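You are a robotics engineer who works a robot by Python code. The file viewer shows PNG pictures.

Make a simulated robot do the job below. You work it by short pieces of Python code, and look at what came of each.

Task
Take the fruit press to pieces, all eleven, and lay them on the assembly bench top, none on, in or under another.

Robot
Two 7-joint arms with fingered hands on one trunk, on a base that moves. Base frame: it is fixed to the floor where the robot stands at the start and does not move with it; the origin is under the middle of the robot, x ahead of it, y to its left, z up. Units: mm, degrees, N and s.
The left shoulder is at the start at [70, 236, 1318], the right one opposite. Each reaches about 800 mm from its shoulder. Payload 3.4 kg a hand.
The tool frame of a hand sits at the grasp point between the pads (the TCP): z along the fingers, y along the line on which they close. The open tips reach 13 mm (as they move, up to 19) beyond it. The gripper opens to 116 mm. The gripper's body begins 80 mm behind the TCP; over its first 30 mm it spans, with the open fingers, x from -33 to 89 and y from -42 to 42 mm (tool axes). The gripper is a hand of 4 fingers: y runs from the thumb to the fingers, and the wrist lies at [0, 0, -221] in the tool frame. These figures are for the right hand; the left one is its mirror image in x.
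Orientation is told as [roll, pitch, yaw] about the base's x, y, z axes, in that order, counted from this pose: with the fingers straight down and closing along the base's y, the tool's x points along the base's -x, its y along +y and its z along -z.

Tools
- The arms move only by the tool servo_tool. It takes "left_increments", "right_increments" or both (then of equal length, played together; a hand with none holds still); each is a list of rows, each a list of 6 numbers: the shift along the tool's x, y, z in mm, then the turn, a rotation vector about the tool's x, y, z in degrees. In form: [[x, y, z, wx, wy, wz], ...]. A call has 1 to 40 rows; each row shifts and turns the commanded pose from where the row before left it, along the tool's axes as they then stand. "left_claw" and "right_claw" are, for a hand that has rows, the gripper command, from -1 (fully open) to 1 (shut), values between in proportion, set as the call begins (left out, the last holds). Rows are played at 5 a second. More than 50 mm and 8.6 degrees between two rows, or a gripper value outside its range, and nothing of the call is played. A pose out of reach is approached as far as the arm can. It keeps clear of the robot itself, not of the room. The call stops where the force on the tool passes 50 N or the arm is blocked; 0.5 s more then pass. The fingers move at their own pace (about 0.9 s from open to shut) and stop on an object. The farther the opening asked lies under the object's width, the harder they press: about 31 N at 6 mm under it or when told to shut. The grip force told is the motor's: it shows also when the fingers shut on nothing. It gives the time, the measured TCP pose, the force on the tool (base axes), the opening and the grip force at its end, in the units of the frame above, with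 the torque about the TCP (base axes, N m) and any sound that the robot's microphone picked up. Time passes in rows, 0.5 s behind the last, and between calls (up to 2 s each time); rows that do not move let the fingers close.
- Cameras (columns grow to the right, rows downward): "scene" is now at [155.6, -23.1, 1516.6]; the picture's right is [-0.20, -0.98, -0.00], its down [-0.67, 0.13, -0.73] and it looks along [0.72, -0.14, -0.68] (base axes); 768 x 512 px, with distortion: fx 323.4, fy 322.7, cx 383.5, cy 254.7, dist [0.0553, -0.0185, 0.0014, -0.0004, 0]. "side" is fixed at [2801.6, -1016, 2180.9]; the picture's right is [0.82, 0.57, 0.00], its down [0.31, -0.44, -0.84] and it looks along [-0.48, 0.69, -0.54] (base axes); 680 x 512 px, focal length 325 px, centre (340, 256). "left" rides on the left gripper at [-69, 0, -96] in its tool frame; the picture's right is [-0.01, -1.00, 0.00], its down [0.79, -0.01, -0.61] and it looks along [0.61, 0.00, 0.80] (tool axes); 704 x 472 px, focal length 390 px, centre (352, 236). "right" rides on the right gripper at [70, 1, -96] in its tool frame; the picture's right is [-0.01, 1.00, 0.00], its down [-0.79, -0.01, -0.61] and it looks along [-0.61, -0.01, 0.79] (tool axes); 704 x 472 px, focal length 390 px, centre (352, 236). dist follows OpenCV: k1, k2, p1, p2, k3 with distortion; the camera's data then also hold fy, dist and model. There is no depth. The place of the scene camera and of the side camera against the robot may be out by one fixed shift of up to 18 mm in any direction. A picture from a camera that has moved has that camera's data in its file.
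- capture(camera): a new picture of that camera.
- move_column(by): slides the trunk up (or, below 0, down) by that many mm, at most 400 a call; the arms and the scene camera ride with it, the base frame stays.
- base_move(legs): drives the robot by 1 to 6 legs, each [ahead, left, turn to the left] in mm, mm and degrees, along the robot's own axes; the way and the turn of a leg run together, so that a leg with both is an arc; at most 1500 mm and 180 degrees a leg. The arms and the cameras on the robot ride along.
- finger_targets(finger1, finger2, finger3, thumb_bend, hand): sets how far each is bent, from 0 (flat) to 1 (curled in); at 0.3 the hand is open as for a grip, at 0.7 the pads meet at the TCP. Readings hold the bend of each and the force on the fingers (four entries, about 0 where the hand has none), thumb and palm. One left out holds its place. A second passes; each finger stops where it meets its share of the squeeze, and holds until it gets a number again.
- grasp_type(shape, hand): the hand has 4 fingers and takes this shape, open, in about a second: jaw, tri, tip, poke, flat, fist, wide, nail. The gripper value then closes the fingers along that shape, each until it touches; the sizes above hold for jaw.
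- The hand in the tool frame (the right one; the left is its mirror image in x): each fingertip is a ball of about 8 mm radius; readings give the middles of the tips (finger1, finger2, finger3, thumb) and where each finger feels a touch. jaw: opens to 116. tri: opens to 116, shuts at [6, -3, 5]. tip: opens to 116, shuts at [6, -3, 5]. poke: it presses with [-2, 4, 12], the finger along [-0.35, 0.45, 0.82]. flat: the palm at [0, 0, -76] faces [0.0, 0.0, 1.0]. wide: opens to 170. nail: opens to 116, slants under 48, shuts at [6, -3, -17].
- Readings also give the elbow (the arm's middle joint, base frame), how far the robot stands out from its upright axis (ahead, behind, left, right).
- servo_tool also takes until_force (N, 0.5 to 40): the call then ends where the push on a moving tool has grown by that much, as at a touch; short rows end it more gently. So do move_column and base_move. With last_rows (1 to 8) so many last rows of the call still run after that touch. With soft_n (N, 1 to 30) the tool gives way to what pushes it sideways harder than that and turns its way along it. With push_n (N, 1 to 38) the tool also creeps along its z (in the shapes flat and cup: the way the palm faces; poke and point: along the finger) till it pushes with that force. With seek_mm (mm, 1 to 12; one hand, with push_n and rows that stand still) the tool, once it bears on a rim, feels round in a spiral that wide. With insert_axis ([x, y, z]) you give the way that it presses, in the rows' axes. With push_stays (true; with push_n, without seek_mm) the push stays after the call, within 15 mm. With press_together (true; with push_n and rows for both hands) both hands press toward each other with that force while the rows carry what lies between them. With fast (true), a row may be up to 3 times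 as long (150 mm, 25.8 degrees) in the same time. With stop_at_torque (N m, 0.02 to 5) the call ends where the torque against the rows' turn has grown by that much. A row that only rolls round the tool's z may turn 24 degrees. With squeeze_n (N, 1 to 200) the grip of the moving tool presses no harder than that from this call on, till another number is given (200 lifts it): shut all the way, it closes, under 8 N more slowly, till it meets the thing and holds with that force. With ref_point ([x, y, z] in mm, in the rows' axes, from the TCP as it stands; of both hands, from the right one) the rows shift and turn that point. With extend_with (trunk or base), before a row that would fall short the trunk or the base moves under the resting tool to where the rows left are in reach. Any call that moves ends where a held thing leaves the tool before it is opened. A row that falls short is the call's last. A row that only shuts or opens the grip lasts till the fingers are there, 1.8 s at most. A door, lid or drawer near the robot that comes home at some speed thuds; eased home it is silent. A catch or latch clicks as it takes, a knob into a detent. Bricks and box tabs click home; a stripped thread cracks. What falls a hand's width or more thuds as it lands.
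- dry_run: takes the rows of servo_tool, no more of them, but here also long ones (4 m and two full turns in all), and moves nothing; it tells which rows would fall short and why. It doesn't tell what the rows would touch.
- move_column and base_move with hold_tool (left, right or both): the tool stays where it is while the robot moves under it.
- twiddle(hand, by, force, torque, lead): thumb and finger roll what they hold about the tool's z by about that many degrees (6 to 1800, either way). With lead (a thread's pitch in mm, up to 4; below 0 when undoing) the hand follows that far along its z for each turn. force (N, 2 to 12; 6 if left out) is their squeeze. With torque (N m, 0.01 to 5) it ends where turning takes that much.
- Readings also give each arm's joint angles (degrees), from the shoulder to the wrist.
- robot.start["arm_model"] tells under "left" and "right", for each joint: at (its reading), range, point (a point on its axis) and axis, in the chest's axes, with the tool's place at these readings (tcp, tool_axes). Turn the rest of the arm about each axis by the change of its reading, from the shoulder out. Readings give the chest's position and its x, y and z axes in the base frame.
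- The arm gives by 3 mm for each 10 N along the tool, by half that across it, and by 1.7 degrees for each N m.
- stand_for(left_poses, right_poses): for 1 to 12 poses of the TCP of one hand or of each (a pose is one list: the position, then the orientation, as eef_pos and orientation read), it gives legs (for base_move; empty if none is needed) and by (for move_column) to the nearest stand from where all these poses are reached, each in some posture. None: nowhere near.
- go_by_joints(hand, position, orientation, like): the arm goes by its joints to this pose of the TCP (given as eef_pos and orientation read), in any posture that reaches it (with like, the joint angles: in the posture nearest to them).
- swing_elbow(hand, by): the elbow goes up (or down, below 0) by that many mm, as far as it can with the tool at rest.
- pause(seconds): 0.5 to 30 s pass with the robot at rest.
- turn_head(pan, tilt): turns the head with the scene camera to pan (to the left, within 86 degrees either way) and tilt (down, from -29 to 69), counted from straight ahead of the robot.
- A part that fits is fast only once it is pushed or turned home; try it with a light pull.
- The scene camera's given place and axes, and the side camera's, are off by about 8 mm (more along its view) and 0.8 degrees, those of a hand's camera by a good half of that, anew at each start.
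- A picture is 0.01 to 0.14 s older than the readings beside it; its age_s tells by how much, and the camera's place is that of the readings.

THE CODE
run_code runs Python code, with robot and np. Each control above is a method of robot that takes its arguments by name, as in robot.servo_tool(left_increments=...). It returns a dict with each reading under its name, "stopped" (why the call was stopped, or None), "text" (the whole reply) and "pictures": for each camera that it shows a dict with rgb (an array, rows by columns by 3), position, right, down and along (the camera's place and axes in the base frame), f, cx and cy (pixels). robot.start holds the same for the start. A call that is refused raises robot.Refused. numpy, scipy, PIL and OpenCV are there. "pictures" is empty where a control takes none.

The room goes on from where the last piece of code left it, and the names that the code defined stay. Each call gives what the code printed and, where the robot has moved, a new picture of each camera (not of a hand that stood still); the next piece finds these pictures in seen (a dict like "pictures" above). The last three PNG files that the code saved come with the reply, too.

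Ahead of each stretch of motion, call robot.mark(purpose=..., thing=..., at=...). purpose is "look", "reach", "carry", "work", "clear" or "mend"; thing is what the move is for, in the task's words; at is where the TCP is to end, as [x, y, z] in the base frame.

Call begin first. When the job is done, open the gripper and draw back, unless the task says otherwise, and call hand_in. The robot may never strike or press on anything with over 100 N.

Request:
begin()

```text
The code runs in /workdir/runs/start0.
time_s: 0.0
left_eef_pos: [473.7, -15.5, 1253.5]
left_orientation: [0.0, 0.1, 0.0]
left_wrist_force: [0.0, -0.3, -1.2]
left_wrist_torque: [0.0, 0.01, -0.03]
left_opening: 115.9
left_grip_force: 0.1
left_shape: jaw
left_bend: [0.3, 0.3, 0.3, 0.3]
left_finger forces: [0.1, 0.0, 0.0, 0.0, 0.0, 0.0]
left_fingertips: [[-19.4, 65.6, 4.6], [18.7, 66.2, 4.5], [19.6, -65.9, 5.5], [-18.5, -65.9, 5.6]]
left_joint angles: [93.9, 4.6, -65.3, 73.0, -93.7, 115.0, -21.6]
left_elbow: [341.6, 232.6, 1349.8]
right_eef_pos: [332.3, -478.4, 1307.9]
right_orientation: [0.1, 0.1, -0.1]
right_wrist_force: [0.2, 0.4, -0.6]
right_wrist_torque: [-0.01, 0.04, 0.01]
right_opening: 116.1
right_grip_force: 0.1
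right_shape: jaw
right_bend: [0.3, 0.3, 0.3, 0.3]
right_finger forces: [0.0, 0.1, 0.0, 0.0, 0.0, 0.0]
right_fingertips: [[18.2, 66.1, 5.1], [-19.1, 66.2, 5.1], [-18.6, -65.9, 5.3], [18.9, -66.1, 5.2]]
right_joint angles: [31.7, 105.0, -3.1, 101.1, 109.9, -115.3, -79.0]
right_elbow: [58.7, -500.7, 1391.3]
trunk travel left (down, up): [-825.0, 115.0]
robot x, y, heading: [-0.5, 2.8, 0.1]
stands out: [570.0, 263.0, 302.0, 566.0]
chest position: [4.3, -2.2, 1319.9]
chest axes: [[1.0, 0.0, -0.0023], [0.0, 1.0, 0.0018], [0.0023, -0.0018, 1.0]]
head pan, tilt: [-11.3, 42.6]
at 0 s; pictures: scene, right, left, side
```

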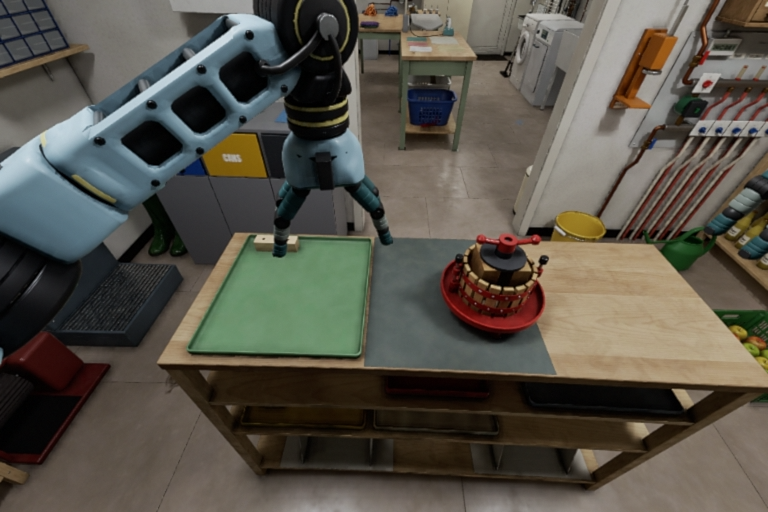

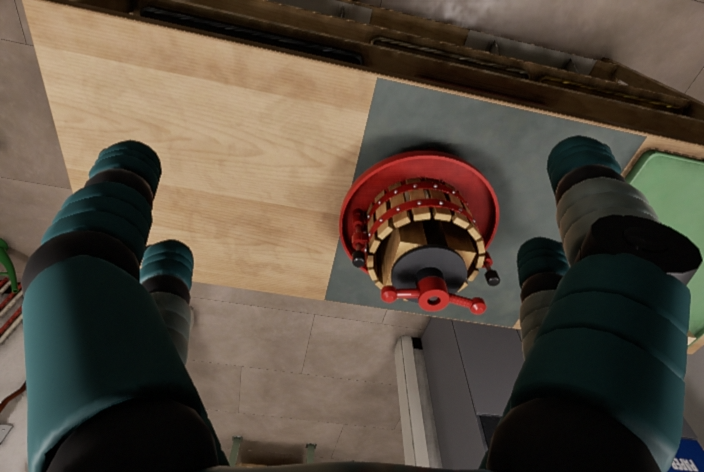

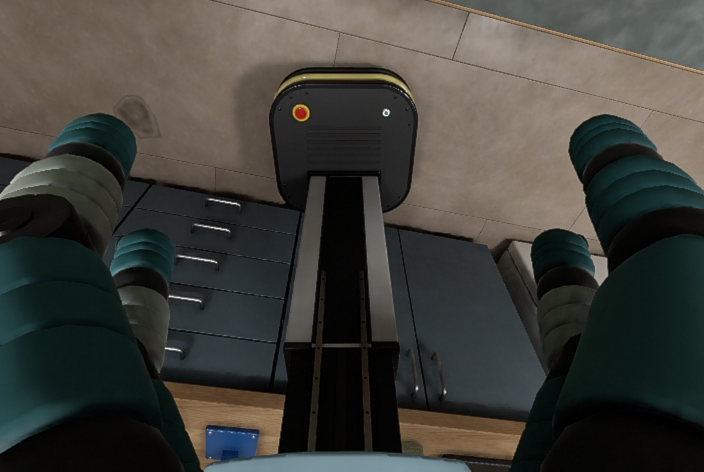

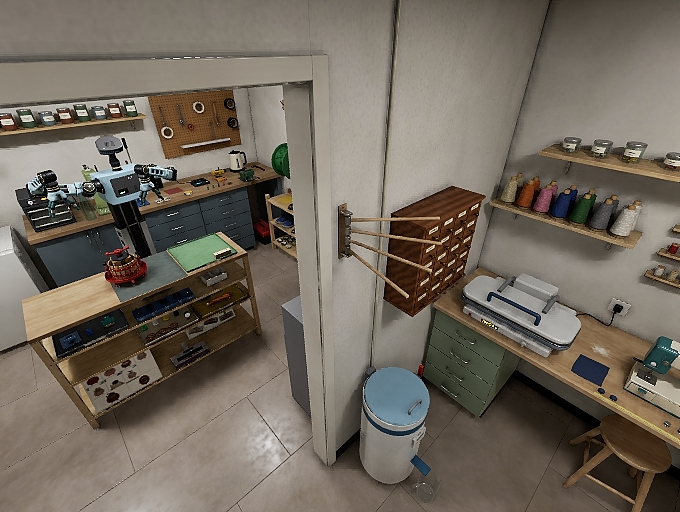

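```python
import numpy as np, cv2, json
from PIL import Image
S=robot.start
print(S.keys())
for k,v in S['pictures'].items():
    print(k,{a:(b if a!='rgb' else b.shape) for a,b in v.items()})
print(json.dumps(S['arm_model'],default=lambda o:np.asarray(o).tolist()))
def crop(p,box,s,name):
    im=Image.fromarray(np.asarray(p['rgb']).astype(np.uint8)).crop(box)
    im=im.resize((im.width*s,im.height*s),Image.LANCZOS); im.save(name)
crop(S['pictures']['scene'],(420,215,570,345),7,'a.png')
crop(S['pictures']['right'],(320,130,520,330),5,'b.png')
crop(S['pictures']['side'],(80,220,250,310),6,'c.png')
```

```text
dict_keys(['stopped', 'text', 'time_s', 'left_eef_pos', 'left_orientation', 'left_wrist_force', 'left_wrist_torque', 'left_opening', 'left_grip_force', 'left_shape', 'left_bend', 'left_finger forces', 'left_fingertips', 'left_joint angles', 'left_elbow', 'right_eef_pos', 'right_orientation', 'right_wrist_force', 'right_wrist_torque', 'right_opening', 'right_grip_force', 'right_shape', 'right_bend', 'right_finger forces', 'right_fingertips', 'right_joint angles', 'right_elbow', 'trunk travel left (down, up)', 'robot x, y, heading', 'stands out', 'chest position', 'chest axes', 'head pan, tilt', 'pictures', 'arm_model'])
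scene {'position': array([ 155.6,  -23.1, 1516.6]), 'right': array([-0.196 , -0.9806, -0.0013]), 'down': array([-0.6658,  0.1341, -0.734 ]), 'along': array([ 0.7199, -0.143 , -0.6792]), 'f': 323.4, 'cx': 383.5, 'cy': 254.7, 'fy': 322.7, 'dist': array([ 0.0553, -0.0185,  0.0014, -0.0004,  0.    ]), 'model': 'radial', 'age_s': 0.035, 'rgb': (512, 768, 3)}
right {'position': array([ 262.1, -478.6, 1402.1]), 'right': array([0.0098, 1.    , 0.0019]), 'down': array([ 0.7957, -0.0089,  0.6055]), 'along': array([ 0.6055, -0.0043, -0.7958]), 'f': 390.3, 'cx': 352.0, 'cy': 236.0, 'age_s': 0.041, 'rgb': (472, 704, 3)}
left {'position': array([ 541.6,  -15.8, 1349.7]), 'right': array([ 0.0108, -1.    , -0.002 ]), 'down': array([-0.7932, -0.0098,  0.6087]), 'along': array([-0.6087, -0.005 , -0.7934]), 'f': 390.3, 'cx': 352.0, 'cy': 236.0, 'age_s': 0.028, 'rgb': (472, 704, 3)}
side {'position': array([ 2801.6, -1016. ,  2180.9]), 'right': array([0.8202, 0.5721, 0.    ]), 'down': array([ 0.3092, -0.4433, -0.8413]), 'along': array([-0.4813,  0.6901, -0.5405]), 'f': 325.3, 'cx': 340.0, 'cy': 256.0, 'age_s': 0.028, 'rgb': (512, 680, 3)}
{"left": {"at": [93.89, 4.63, -65.25, 73.03, -93.73, 115.0, -21.6], "range": [[-66.0, 170.0], [-23.0, 147.0], [-147.0, 147.0], [2.0, 144.0], [-164.0, 164.0], [-115.0, 115.0], [-172.0, 172.0]], "point": [[67.0, 171.5, -0.1], [67.0, 238.4, -0.2], [148.5, 245.0, 5.5], [340.1, 234.6, 31.1], [399.3, 162.6, 70.8], [467.8, -11.0, 158.8], [468.0, -11.2, 103.8]], "axis": [[0.0, -1.0, 0.0018], [-0.0701, 0.0018, 0.9975], [-0.9943, -0.0808, -0.0697], [0.0973, -0.4188, -0.9028], [-0.332, 0.8415, -0.4262], [0.9299, 0.3678, 0.0018], [-0.0031, 0.003, 1.0]], "slides": [false, false, false, false, false, false, false], "tcp": [468.5, -11.7, -62.6], "tool_axes": [[-1.0, 0.0004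, -0.0031], [0.0004, 1.0, -0.003], [0.0031, -0.003, -1.0]]}, "right": {"at": [31.74, 104.95, -3.15, 101.15, 109.89, -115.33, -78.99], "range": [[-66.0, 170.0], [-23.0, 147.0], [-147.0, 147.0], [2.0, 144.0], [-164.0, 164.0], [-115.0, 115.0], [-172.0, 172.0]], "point": [[67.0, -166.9, 0.5], [67.0, -233.8, 0.7], [55.8, -313.0, 18.8], [54.8, -498.3, 74.9], [141.9, -508.7, 125.6], [324.7, -472.8, 214.4], [324.8, -472.9, 159.4]], "axis": [[0.0, -1.0, 0.0018], [-0.8492, -0.0009, -0.5281], [-0.1362, -0.9658, 0.2208], [-0.4628, 0.2591, 0.8477], [0.8857, 0.1736, 0.4305], [0.191, -0.9816, 0.0029], [0.0035, -0.0023, -1.0]], "slides": [false, false, false, false, false, false, false], "tcp": [325.4, -473.3, -7.0], "tool_axes": [[-1.0, 0.0, -0.0035], [0.0, 1.0, -0.0023], [0.0035, -0.0023, -1.0]]}}
at 0 s; pictures: a.png, b.png, c.png
```

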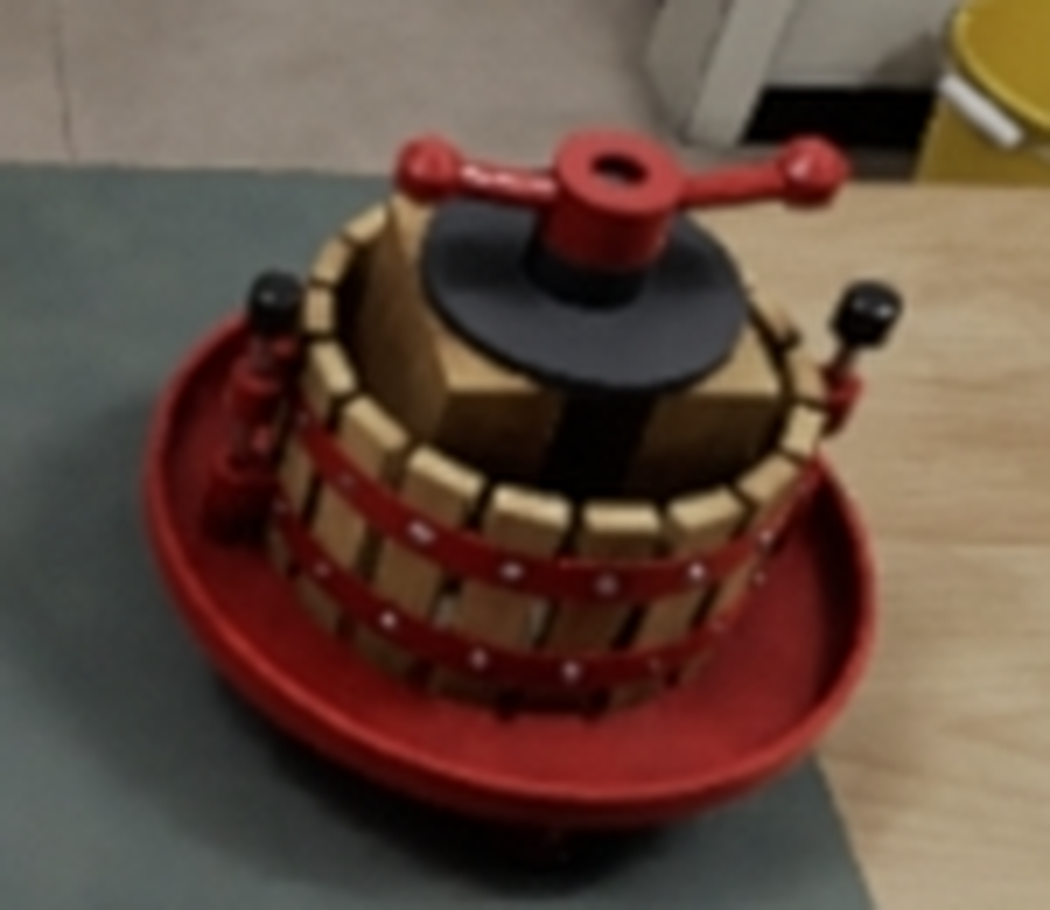

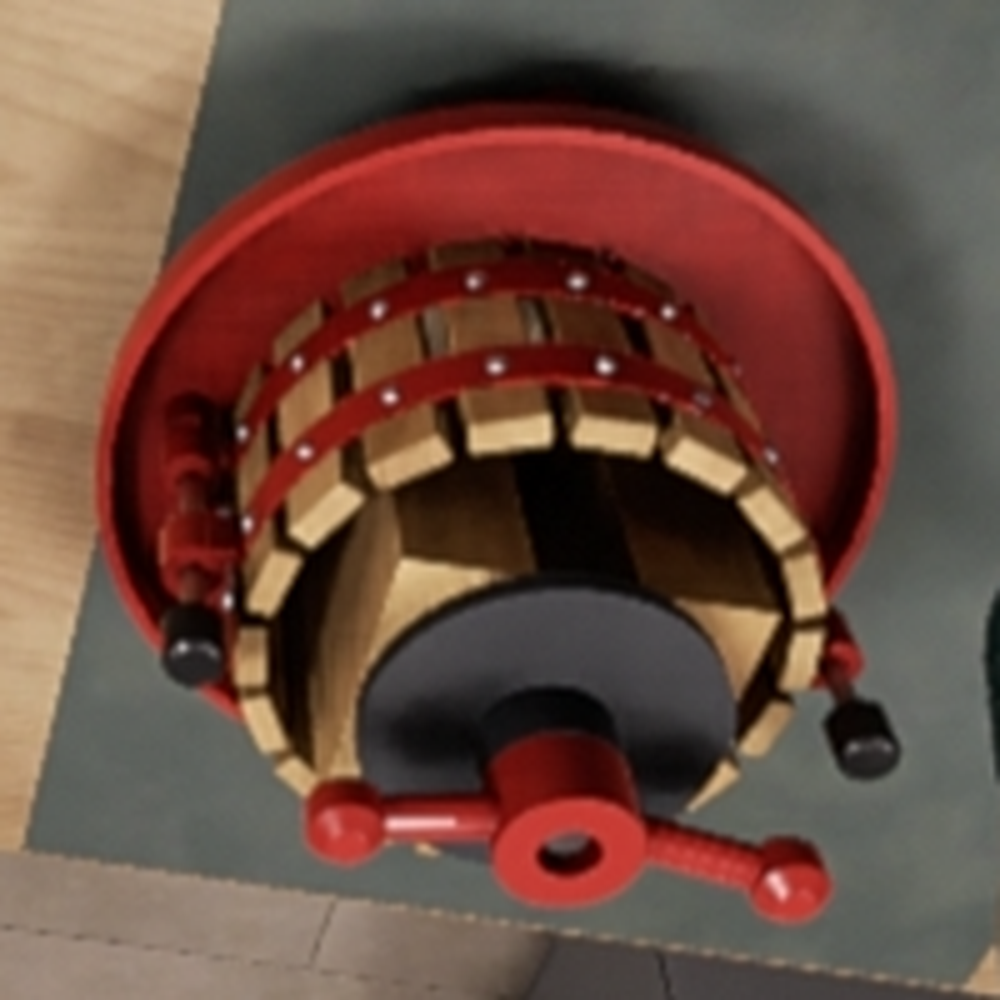

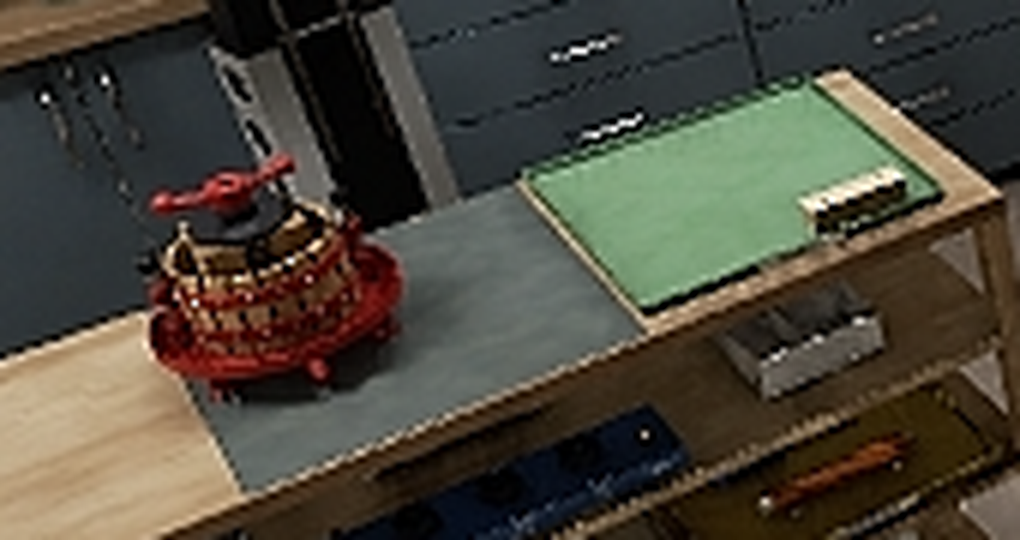

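```python
from scipy.spatial.transform import Rotation as Rot
from scipy.optimize import least_squares
np.set_printoptions(precision=1,suppress=True,linewidth=150)
def ray(p,u,v):
    if 'dist' in p and p['dist'] is not None:
        K=np.array([[p['f'],0,p['cx']],[0,p.get('fy',p['f']),p['cy']],[0,0,1.]])
        x,y=cv2.undistortPoints(np.array([[[u,v]]],float),K,np.array(p['dist'],float))[0,0]
    else:
        x=(u-p['cx'])/p['f'];y=(v-p['cy'])/p['f']
    d=x*np.array(p['right'])+y*np.array(p['down'])+np.array(p['along'])
    return np.array(p['position'],float),d/np.linalg.norm(d)
def proj(p,X):
    X=np.atleast_2d(np.array(X,float))-np.array(p['position'])
    c=np.stack([X@np.array(p['right']),X@np.array(p['down']),X@np.array(p['along'])],1)
    if 'dist' in p and p['dist'] is not None:
        K=np.array([[p['f'],0,p['cx']],[0,p.get('fy',p['f']),p['cy']],[0,0,1.]])
        return cv2.projectPoints(c,np.zeros(3),np.zeros(3),K,np.array(p['dist'],float))[0][:,0]
    return np.stack([p['cx']+p['f']*c[:,0]/c[:,2],p['cy']+p['f']*c[:,1]/c[:,2]],1)
def onz(p,u,v,z):
    o,d=ray(p,u,v);return o+d*(z-o[2])/d[2]
def tri(*obs):
    A=np.zeros((3,3));b=np.zeros(3);L=[]
    for p,u,v in obs:
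        o,d=ray(p,u,v);M=np.eye(3)-np.outer(d,d);A+=M;b+=M@o;L.append((o,M))
    X=np.linalg.solve(A,b)
    return X,[round(float(np.linalg.norm(M@(X-o))),1) for o,M in L]
P0=S['pictures'];sc=P0['scene'];rc=P0['right']
A=lambda x,y:(sc,420+x/7-.5,215+y/7-.5)
B=lambda x,y:(rc,320+x/5-.5,130+y/5-.5)
print('hub top',tri(A(618,170),B(570,852)))
print('ball L',tri(A(430,168),B(790,880)))
print('ball R',tri(A(815,172),B(343,822)))
print('pin L top',tri(A(274,292),B(866,750)))
print('pin R top',tri(A(872,302),B(192,660)))
print('block L corner',tri(A(447,388),B(785,612)))
print('block R corner',tri(A(782,392),B(400,560)))
print('mat nr',tri((sc,556,375),(rc,377,79)))
print('mat nl',tri((sc,364,367),(rc,647,137)))
print('stave', tri(A(532,507),B(614,438)), tri(A(622,520),B(511,433)))
im=Image.fromarray(sc['rgb']).crop((140,200,768,420));im.resize((im.width*2,im.height*2),Image.LANCZOS).save('a.png')
```

```text
hub top (array([ 616.9, -381.7, 1072.9]), [4.1, 4.1])
ball L (array([ 627.1, -326.4, 1073.9]), [4.6, 4.6])
ball R (array([ 604.6, -437.8, 1073.6]), [3.6, 3.6])
pin L top (array([ 636.3, -290. , 1019.8]), [5.5, 5.5])
pin R top (array([ 599.6, -473.3, 1018.8]), [3.2, 3.2])
block L corner (array([ 582.3, -323.2, 1024.6]), [4.8, 4.8])
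block R corner (array([ 564.4, -421.6, 1023. ]), [3.7, 3.7])
mat nr (array([ 413.9, -445.1,  857.7]), [1.9, 1.9])
mat nl (array([499.9, -50.1, 866.3]), [5.0, 5.0])
stave (array([ 568.6, -358.2,  973. ]), [8.5, 8.5]) (array([ 564.9, -386.2,  969.8]), [5.2, 5.2])
at 0 s; pictures: a.png
```

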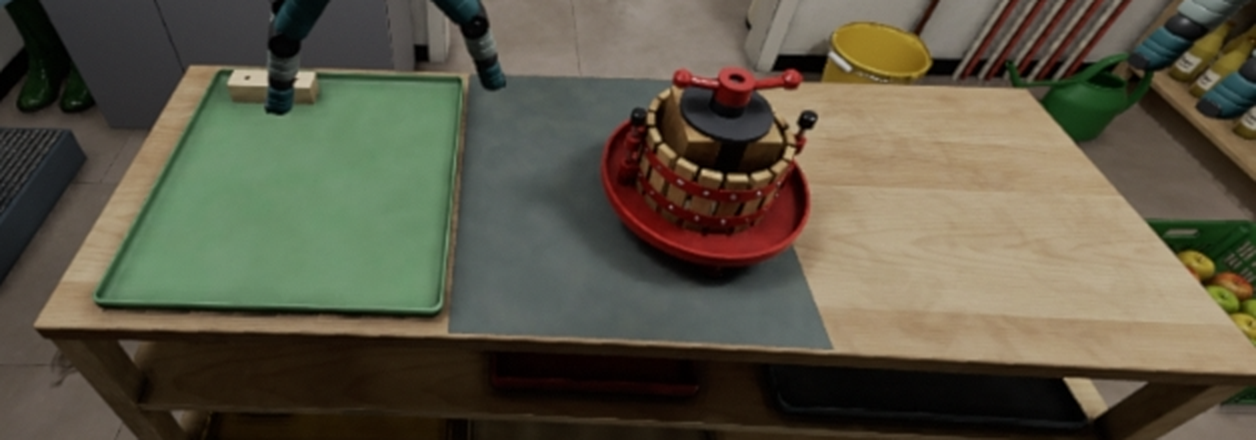

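```python
for n,(u,v) in dict(nl=(157,363),fl=(235,233),fr=(654,244),nr=(768,389),matnl=(364,366),matnr=(556,375),matfl=(374,238),traynl=(189,353),traynr=(361,357),trayfr=(372,238),trayfl=(252,235)).items():
    print(n,onz(sc,u,v,860))
for n,(u,v) in dict(matnr=(377,79),matfr=(325,300),matnl=(647,137),nr=(21,0),fr=(66,187),matfl=(520,328)).items():
    print('rc',n,onz(rc,u,v,860))
def topview(p,z,x0,x1,y0,y1,res=1.0):
    xs=np.arange(x1,x0,-res);ys=np.arange(y1,y0,-res)
    X,Y=np.meshgrid(xs,ys,indexing='ij')
    uv=proj(p,np.stack([X.ravel(),Y.ravel(),np.full(X.size,z)],1)).reshape(X.shape+(2,)).astype(np.float32)
    return cv2.remap(np.asarray(p['rgb']),uv[...,0],uv[...,1],cv2.INTER_CUBIC)
Image.fromarray(topview(sc,860,250,1100,-1000,500)).save('a.png')
Image.fromarray(topview(rc,860,250,1100,-1000,500)).save('b.png')
```

```text
nl [611.  384.2 860. ]
fl [1045.6  282.8  860. ]
fr [ 738.6 -969.8  860. ]
nr [ 311.8 -839.8  860. ]
matnl [511.2 -50.2 860. ]
matnr [ 415.  -443.6  860. ]
matfl [ 934.  -147.2  860. ]
traynl [622.1 323.8 860. ]
traynr [533.5 -46.9 860. ]
trayfr [ 935.2 -140.9  860. ]
trayfl [1024.7  229.6  860. ]
rc matnr [ 411.3 -445.6  860. ]
rc matfr [ 834.3 -536.9  860. ]
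rc matnl [497.2 -47.5 860. ]
rc nr [ 316.2 -873.2  860. ]
rc fr [ 571.5 -935.5  860. ]
rc matfl [ 924.7 -126.2  860. ]
at 0 s; pictures: a.png, b.png
```

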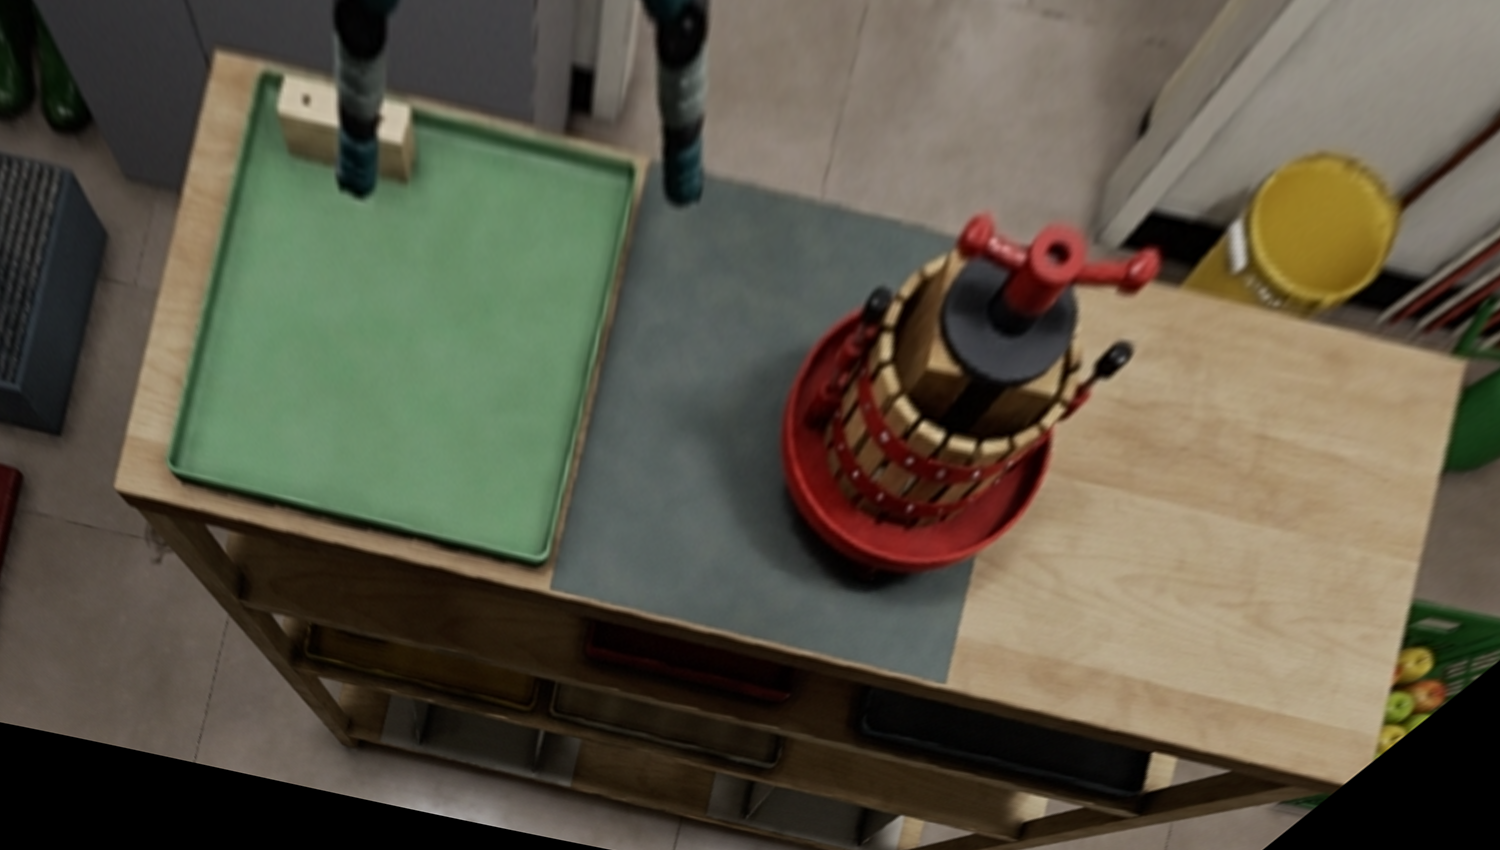

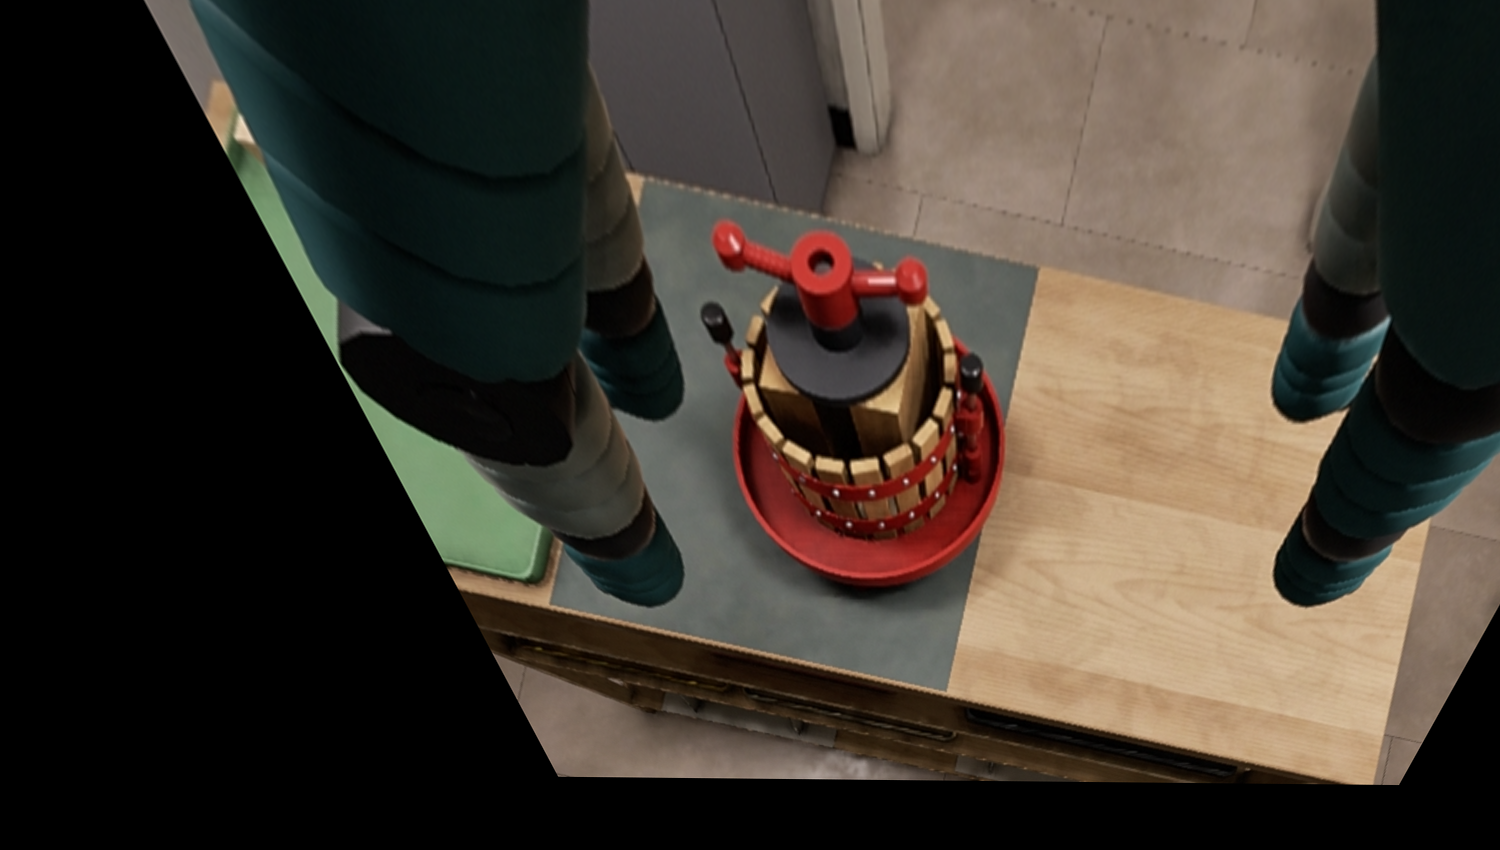

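```python
lc=P0['left']
for z in (100,200,300):
    print(z,[onz(lc,u,v,z) for u,v in ((345,67),(269,110),(419,110))])
AM=S['arm_model']
R0=np.array([[-1,0,0],[0,1,0],[0,0,-1.]])
def Rof(o): return Rot.from_euler('xyz',o,degrees=True).as_matrix()@R0
def Oof(R): return Rot.from_matrix(R@R0.T).as_euler('xyz',degrees=True)
def fk(h,q):
    m=AM[h];R=np.eye(3);t=np.zeros(3);pts=[]
    for i in range(7):
        a=np.array(m['axis'][i],float);a/=np.linalg.norm(a);p=np.array(m['point'][i])
        pts.append(R@p+t)
        Ri=Rot.from_rotvec(a*np.radians(q[i]-m['at'][i])).as_matrix()
        t=R@(p-Ri@p)+t;R=R@Ri
    return R@np.array(m['tcp'])+t,R@np.array(m['tool_axes']).T,pts
def ik(h,pos,R,q0,w=0.02):
    lo,hi=np.array(AM[h]['range']).T
    def f(q):
        p,Rr,_=fk(h,q)
        return np.r_[p-pos,Rot.from_matrix(Rr@R.T).as_rotvec()*300,w*(q-q0)]
    s=least_squares(f,np.clip(q0,lo+1.01,hi-1.01),bounds=(lo+1,hi-1))
    return s.x,np.linalg.norm(s.fun[:6])
print(fk('right',S['right_joint angles'])[:2])
print(robot.stand_for(right_poses=[[617,-382,1060,0,0,-13],[500,-700,900,0,0,-13],[700,-650,900,0,0,-13]],left_poses=[[617,-382,1060,0,0,-13],[700,-150,900,0,0,-13]]))
```

```text
100 [array([227.8,   4.5, 100. ]), array([ 93.3, 250.5, 100. ]), array([  98.9, -234.8,  100. ])]
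200 [array([252.9,   2.9, 200. ]), array([129.2, 229.2, 200. ]), array([ 134.3, -217.2,  200. ])]
300 [array([278. ,   1.3, 300. ]), array([165.1, 207.9, 300. ]), array([ 169.8, -199.7,  300. ])]
(array([ 325.5, -473.5,   -6.7]), array([[-1.,  0.,  0.],
       [ 0.,  1., -0.],
       [-0., -0., -1.]]))
{'stopped': None, 'text': 'legs: None\nby: None', 'legs': None, 'by': None, 'pictures': {}}
at 0 s; pictures: scene, side
```

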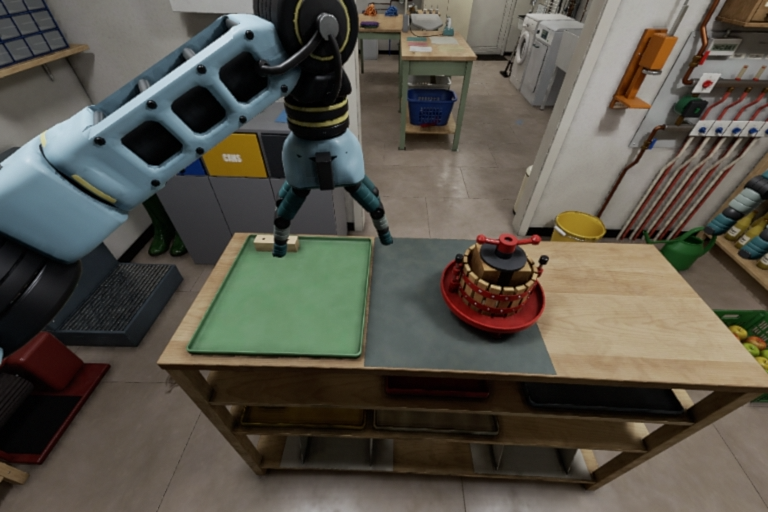

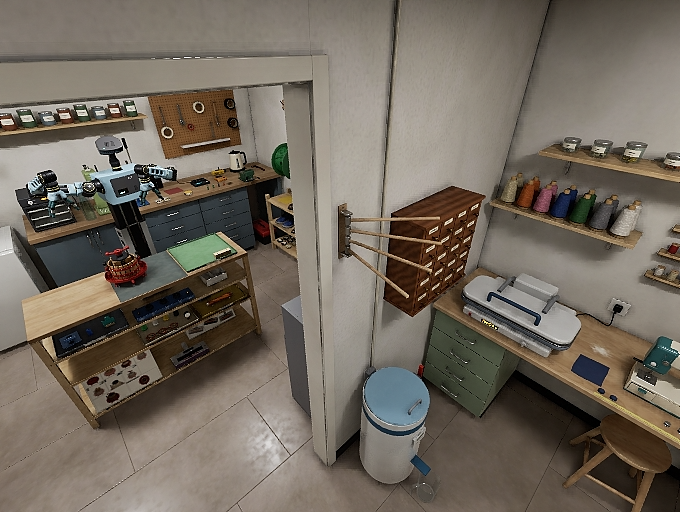

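```python
TH=-12.8
U=np.array([np.cos(np.radians(TH)),np.sin(np.radians(TH)),0]);V=np.array([-U[1],U[0],0]);Z=np.array([0,0,1.])
C=np.array([617,-382,0.])
def W(u,v,z): return C+u*U+v*V+z*Z
def Bn(X): d=np.array(X,float)-C; return np.array([d@U,d@V,d[2]])
robot.mark(purpose='reach',thing='fruit press',at=[617,-382,1060])
r=robot.base_move(legs=[[161,-274,-12.9]])
print(r['text'])
```

```text
time_s: 2.7
left_eef_pos: [585.9, -406.5, 1251.5]
left_orientation: [0.3, 0.3, -12.7]
left_wrist_force: [-0.1, -0.2, -0.5]
left_wrist_torque: [0.0, -0.01, -0.01]
left_opening: 115.9
left_grip_force: 0.0
left_shape: jaw
left_bend: [0.3, 0.3, 0.3, 0.3]
left_finger forces: [0.0, 0.0, 0.0, 0.1, 0.0, 0.0]
left_fingertips: [[-19.4, 65.6, 4.6], [18.7, 66.2, 4.5], [19.6, -65.9, 5.5], [-18.5, -65.9, 5.6]]
left_joint angles: [93.9, 4.5, -65.3, 72.8, -93.7, 115.0, -21.7]
left_elbow: [511.6, -135.0, 1350.6]
right_eef_pos: [346.2, -825.7, 1307.5]
right_orientation: [0.2, 0.2, -12.7]
right_wrist_force: [0.1, 0.0, 0.2]
right_wrist_torque: [-0.02, 0.02, -0.01]
right_opening: 116.1
right_grip_force: 0.0
right_shape: jaw
right_bend: [0.3, 0.3, 0.3, 0.3]
right_finger forces: [0.0, 0.0, 0.0, 0.1, 0.0, 0.0]
right_fingertips: [[18.2, 66.1, 5.1], [-19.1, 66.2, 5.1], [-18.6, -65.9, 5.3], [18.9, -66.1, 5.2]]
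right_joint angles: [31.4, 105.0, -2.9, 100.9, 110.0, -115.4, -79.0]
right_elbow: [75.0, -787.2, 1392.8]
trunk travel left (down, up): [-825.0, 115.0]
robot x, y, heading: [125.7, -284.7, -12.5]
stands out: [571.0, 263.0, 299.0, 568.0]
chest position: [129.4, -289.7, 1318.3]
chest axes: [[0.9757, -0.2191, -0.0029], [0.2191, 0.9757, 0.0034], [0.0021, -0.0039, 1.0]]
head pan, tilt: [-11.3, 42.6]
at 3 s; pictures: scene, right, left, side
```

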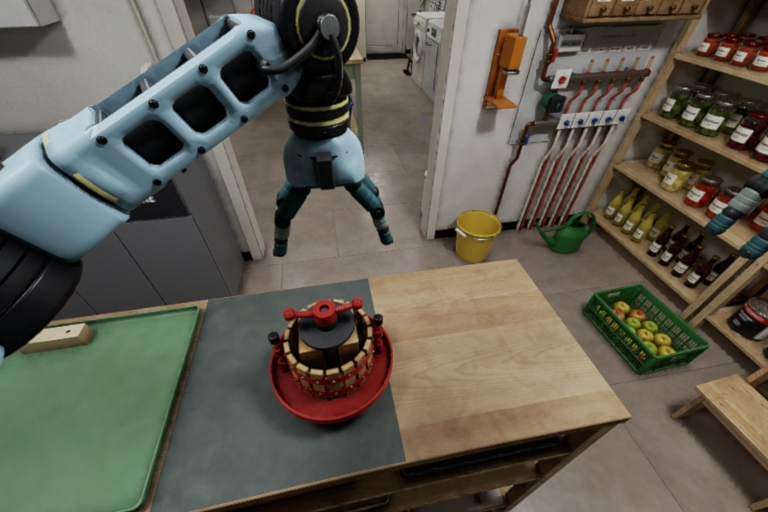

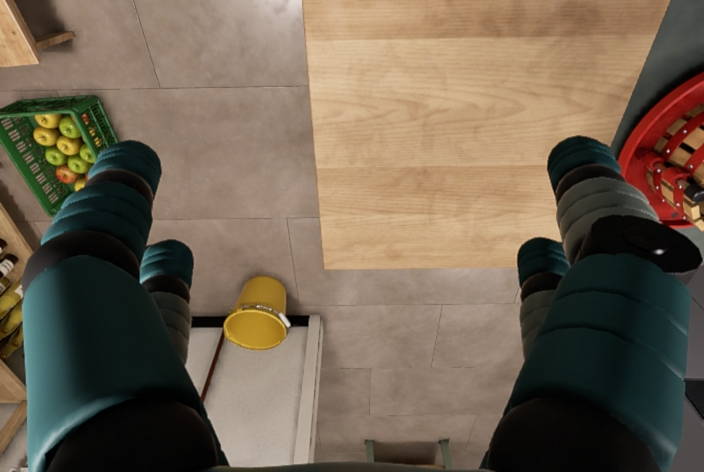

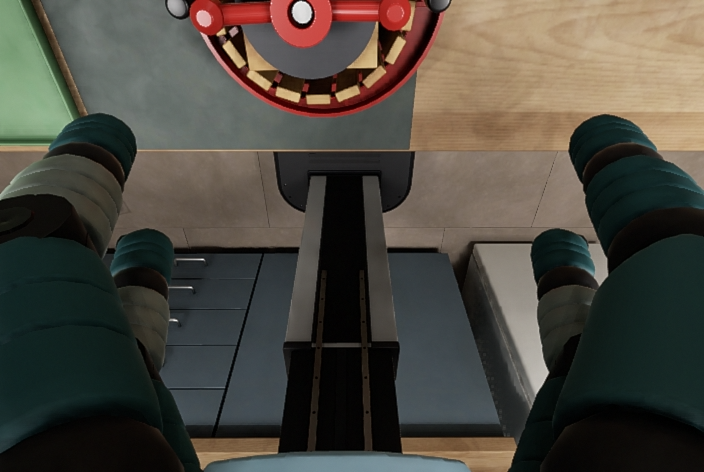

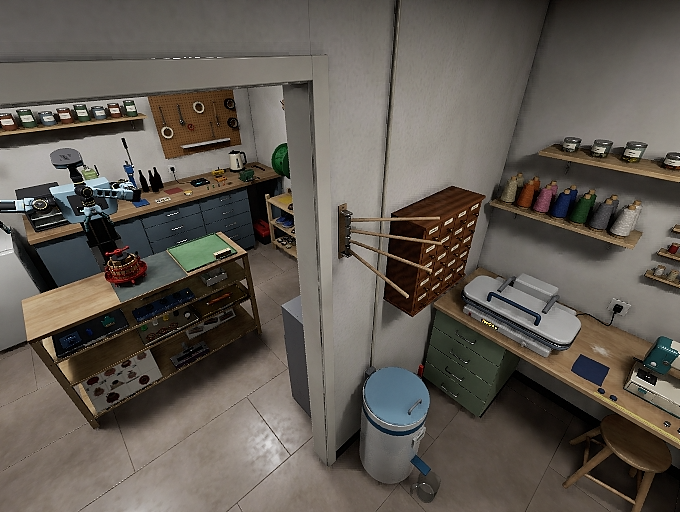

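```python
P1=dict(seen)
def crop(p,box,s,name,g=1.0):
    a=np.asarray(p['rgb']).astype(np.float32)
    if g!=1: a=255*(a/255)**g
    im=Image.fromarray(a.astype(np.uint8)).crop(box)
    im=im.resize((int(im.width*s),int(im.height*s)),Image.LANCZOS); im.save(name)
def px(p,box,s): return lambda x,y:(p,box[0]+x/s-.5,box[1]+y/s-.5)
crop(P1['scene'],(260,285,400,435),7,'a.png',0.75)
crop(P1['left'],(155,0,465,130),4,'b.png',0.8)
crop(P1['right'],(604,60,704,240),5,'c.png',0.8)
for k,v in P1.items():
    print(k,{a:(b if a!='rgb' else b.shape) for a,b in v.items() if a in('position',)})
```

```text
scene {'position': array([ 274.3, -343.7, 1516.4])}
right {'position': array([ 278.9, -811.8, 1401.4])}
left {'position': array([ 653.7, -422.1, 1348.9])}
side {'position': array([ 2801.6, -1016. ,  2180.9])}
at 3 s; pictures: a.png, b.png, c.png
```

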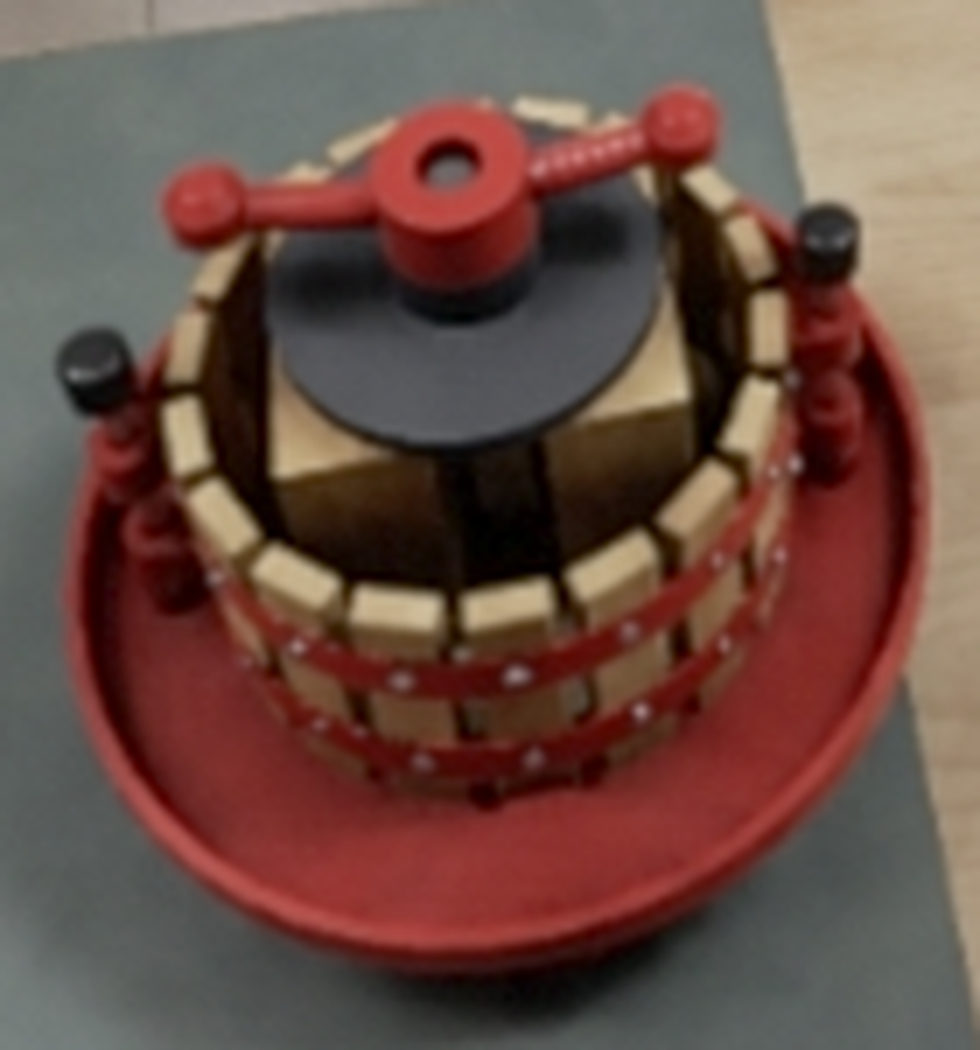

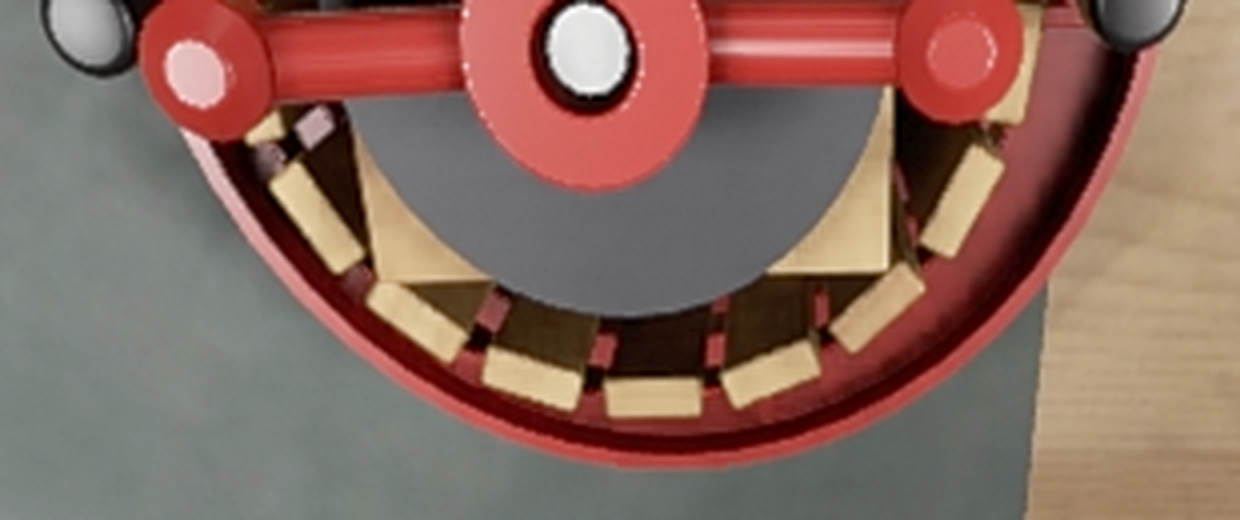

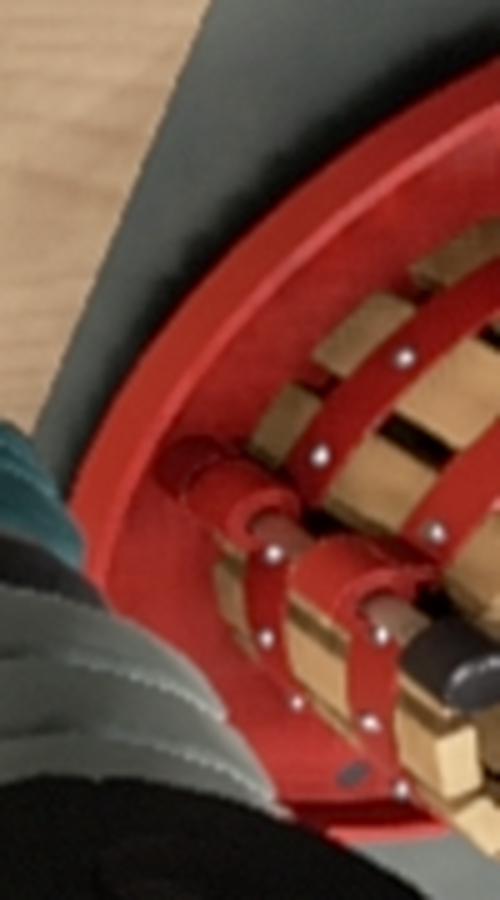

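```python
OBS=[]
def ob(name,cam,puv,s=0.7): OBS.append((name,cam,puv[0],puv[1],puv[2],s))
A1=px(P1['scene'],(260,285),7);L1=px(P1['left'],(155,0),4);R1=px(P1['right'],(604,60),5)
ob('hub','scene',A(618,170));ob('hub','right',B(570,852));ob('hub','scene',A1(450,165));ob('hub','left',L1(584,52))
ob('ballL','scene',A(430,168));ob('ballL','right',B(790,880));ob('ballL','scene',A1(204,205));ob('ballL','left',L1(207,66))
ob('ballR','scene',A(815,172));ob('ballR','right',B(343,822));ob('ballR','scene',A1(682,124));ob('ballR','left',L1(958,50))
ob('pinL','scene',A(273,287));ob('pinL','right',B(868,752));ob('pinL','scene',A1(92,357));ob('pinL','left',L1(88,22))
ob('pinR','scene',A(875,298));ob('pinR','right',B(191,662));ob('pinR','scene',A1(828,228));ob('pinR','left',L1(1140,-2),1.5);ob('pinR','right',R1(488,678),1.2)
ob('blkL','scene',A(447,388));ob('blkL','right',B(785,612));ob('blkL','scene',A1(273,480));ob('blkL','left',L1(377,282))
ob('blkR','scene',A(782,392));ob('blkR','right',B(400,560));ob('blkR','scene',A1(692,400));ob('blkR','left',L1(888,270))
ob('stv0','scene',A1(507,600));ob('stv0','left',L1(653,397));ob('stv0','scene',A(532,507));ob('stv0','right',B(614,438))
ob('stv1','scene',A1(612,558));ob('stv1','left',L1(771,375));ob('stv1','scene',A(622,520));ob('stv1','right',B(511,433))
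ob('stv-1','scene',A1(397,607));ob('stv-1','left',L1(533,385));ob('stv-1','scene',A(444,472));ob('stv-1','right',B(705,462))
ob('matnr','scene',(sc,556,375),1);ob('matnr','right',(rc,377,79),1);ob('matnr','scene',(P1['scene'],405.5,460.5),1);ob('matnr','left',(P1['left'],410.5,150),1)
ob('matfr','right',(rc,325,300),1);ob('matfr','scene',(P1['scene'],368,279),1)
ob('benchfr','scene',(sc,654,244),1);ob('benchfr','scene',(P1['scene'],517,259),1);ob('benchfr','right',(P1['right'],324,269),1)
CAL={k:np.zeros(6) for k in('scene','left','right')}
def corr(p,c):
    M=np.stack([p['right'],p['down'],p['along']],1).astype(float)
    q=dict(p);M2=M@Rot.from_rotvec(np.radians(c[3:])).as_matrix()
    q['position']=np.array(p['position'])+M@c[:3];q['right'],q['down'],q['along']=M2.T
    return q
EXTRA=[]
def BA(show=True):
    names=sorted({o[0] for o in OBS});cams=list(CAL)
    X0=[tri(*[(corr(o[2],CAL[o[1]]),o[3],o[4]) for o in OBS if o[0]==n])[0] for n in names]
    def f(x):
        cal={k:x[6*i:6*i+6] for i,k in enumerate(cams)};X=dict(zip(names,x[18:].reshape(-1,3)));r=[];cache={}
        for n,c,p,u,v,s in OBS:
            if id(p) not in cache: cache[id(p)]=corr(p,cal[c])
            r+=list((proj(cache[id(p)],X[n])[0]-[u,v])/s)
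        for k in cams: r+=list(cal[k]/(np.array([5,5,7,.5,.5,.5])*(1 if k=='scene' else .55)))
        for e in EXTRA: r+=list(np.atleast_1d(e(X)))
        return np.array(r)
    s=least_squares(f,np.r_[np.concatenate([CAL[k] for k in cams]),np.ravel(X0)],loss='soft_l1',f_scale=2)
    for i,k in enumerate(cams): CAL[k]=s.x[6*i:6*i+6]
    X=dict(zip(names,s.x[18:].reshape(-1,3)))
    if show:
        print({k:np.round(v,2).tolist() for k,v in CAL.items()})
        for n in names: print(n,X[n],Bn(X[n]),[round(float(np.hypot(*s.fun[2*i:2*i+2])*o[5]),1) for i,o in enumerate(OBS) if o[0]==n])
    return X
EXTRA.append(lambda X:[(X['matnr'][2]-X['matfr'][2])/.5,(X['matnr'][2]-X['benchfr'][2])/1.5,(X['ballL'][2]-X['ballR'][2])/.5,(X['blkL'][2]-X['blkR'][2])/.5,(X['pinL'][2]-X['pinR'][2])/.5])
X=BA()
```

```text
{'scene': [-1.61, 6.79, -9.31, -0.04, -0.25, -0.87], 'left': [0.77, -1.54, 5.51, 0.08, -0.28, 0.11], 'right': [0.45, 4.19, -2.98, -0.11, -0.2, 0.14]}
ballL [ 633.3 -325.  1070.5] [   3.3   59.2 1070.5] [0.6, 0.4, 0.3, 0.2]
ballR [ 610.8 -438.4 1070.6] [   6.4  -56.4 1070.6] [0.8, 0.3, 0.4, 0.3]
benchfr [ 749.1 -977.5  857.7] [ 260.7 -551.5  857.7] [0.4, 0.6, 0.6]
blkL [ 587.8 -322.8 1019.6] [ -41.6   51.2 1019.6] [0.5, 0.8, 0.2, 0.4]
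blkR [ 568.7 -422.3 1019.7] [ -38.2  -50.  1019.7] [0.6, 0.3, 0.5, 0.3]
hub [ 622.7 -382.  1069.8] [   5.5    1.2 1069.8] [0.3, 0.3, 0.0, 0.1]
matfr [ 844.2 -541.2  857.6] [ 256.8 -104.9  857.6] [0.6, 0.8]
matnr [ 413.7 -447.   857.6] [-183.9 -108.4  857.6] [1.4, 2.0, 1.1, 0.7]
pinL [ 641.  -288.3 1018.1] [   2.6   96.7 1018.1] [0.3, 1.1, 0.1, 0.3]
pinR [ 603.8 -474.5 1018.3] [   7.7  -93.1 1018.3] [0.4, 0.5, 0.1, 0.5, 1.7]
stv-1 [ 556.5 -341.8  997.6] [-67.9  25.8 997.6] [0.3, 0.3, 12.9, 0.7]
stv0 [ 548.2 -366.6  997.1] [-70.5  -0.2 997.1] [0.4, 0.4, 12.3, 0.2]
stv1 [ 547.  -392.8  995.4] [-65.9 -26.1 995.4] [1.2, 0.6, 11.1, 0.3]
at 3 s; pictures: none, as the robot has not moved
```

```python
fix={'stv0':A(622,520),'stv1':A(700,510),'stv-1':A(532,507)}
OBS[:]=[(o if not(o[0] in fix and o[2] is sc) else (o[0],o[1],*fix[o[0]],o[5])) for o in OBS]
X=BA()
def cp(cam,P): return corr(P[cam],CAL[cam])
def overlay(p,box,s,name,curves,g=0.8):
    a=np.asarray(p['rgb']).astype(np.float32);a=(255*(a/255)**g).astype(np.uint8)
    im=Image.fromarray(a).crop(box);im=np.array(im.resize((int(im.width*s),int(im.height*s)),Image.LANCZOS))
    for c in curves:
        uv=(proj(p,c)+.5-np.array(box[:2]))*s
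        if len(uv)==1: cv2.circle(im,tuple(int(t) for t in uv[0]),4,(0,255,0),1)
        else: cv2.polylines(im,[np.round(uv*8).astype(np.int32)],False,(0,255,255),1,cv2.LINE_AA,3)
    Image.fromarray(im).save(name)
def circ(c,r,z): t=np.linspace(0,2*np.pi,73);return np.stack([c[0]+r*np.cos(t),c[1]+r*np.sin(t),z+0*t],1)
hc=X['hub']
cv=[circ(hc,19,1070),circ(hc,19,1042),circ(hc,8,1070),circ(hc,50,1025),circ(hc,50,1020),circ(hc,80,997),circ(hc,122,915),circ(hc,80,900)]
overlay(cp('scene',P1),(260,285,400,435),7,'a.png',cv)
overlay(cp('right',P0),(320,130,520,330),5,'b.png',cv)
overlay(cp('left',P1),(155,0,465,130),4,'c.png',cv)
```

```text
{'scene': [-1.5, 7.48, -8.33, 0.05, -0.26, -0.94], 'left': [0.78, -1.48, 4.9, 0.04, -0.17, 0.05], 'right': [-0.07, 4.26, -2.85, -0.16, -0.18, 0.09]}
ballL [ 633.3 -325.3 1071. ] [   3.3   58.9 1071. ] [0.2, 0.5, 0.2, 0.2]
ballR [ 610.9 -438.7 1071. ] [   6.6  -56.7 1071. ] [0.4, 0.3, 0.4, 0.2]
benchfr [ 750.2 -977.7  858.3] [ 261.9 -551.4  858.3] [0.0, 0.5, 0.3]
blkL [ 587.7 -323.3 1020.2] [ -41.5   50.8 1020.2] [0.2, 0.7, 0.2, 0.4]
blkR [ 568.8 -422.7 1020.2] [ -38.   -50.4 1020.2] [0.2, 0.3, 0.4, 0.1]
hub [ 622.7 -382.4 1070.2] [   5.6    0.9 1070.2] [0.2, 0.3, 0.1, 0.2]
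matfr [ 844.5 -541.4  858.4] [ 257.1 -105.   858.4] [0.6, 0.7]
matnr [ 414.2 -447.6  858.4] [-183.2 -108.9  858.4] [1.1, 1.8, 0.9, 0.9]
pinL [ 640.8 -288.7 1018.5] [   2.5   96.3 1018.5] [0.7, 1.0, 0.1, 0.3]
pinR [ 604.1 -474.8 1018.6] [   8.   -93.3 1018.6] [0.1, 0.6, 0.1, 0.2, 1.3]
stv-1 [ 556.1 -342.6  997.8] [-68.2  25.  997.8] [0.3, 0.2, 0.2, 0.3]
stv0 [ 547.8 -367.3  997.5] [-70.7  -1.  997.5] [0.1, 0.0, 0.5, 0.3]
stv1 [ 547.  -393.6  997.1] [-65.6 -26.9 997.1] [0.9, 0.3, 0.7, 0.3]
at 3 s; pictures: a.png, b.png, c.png
```

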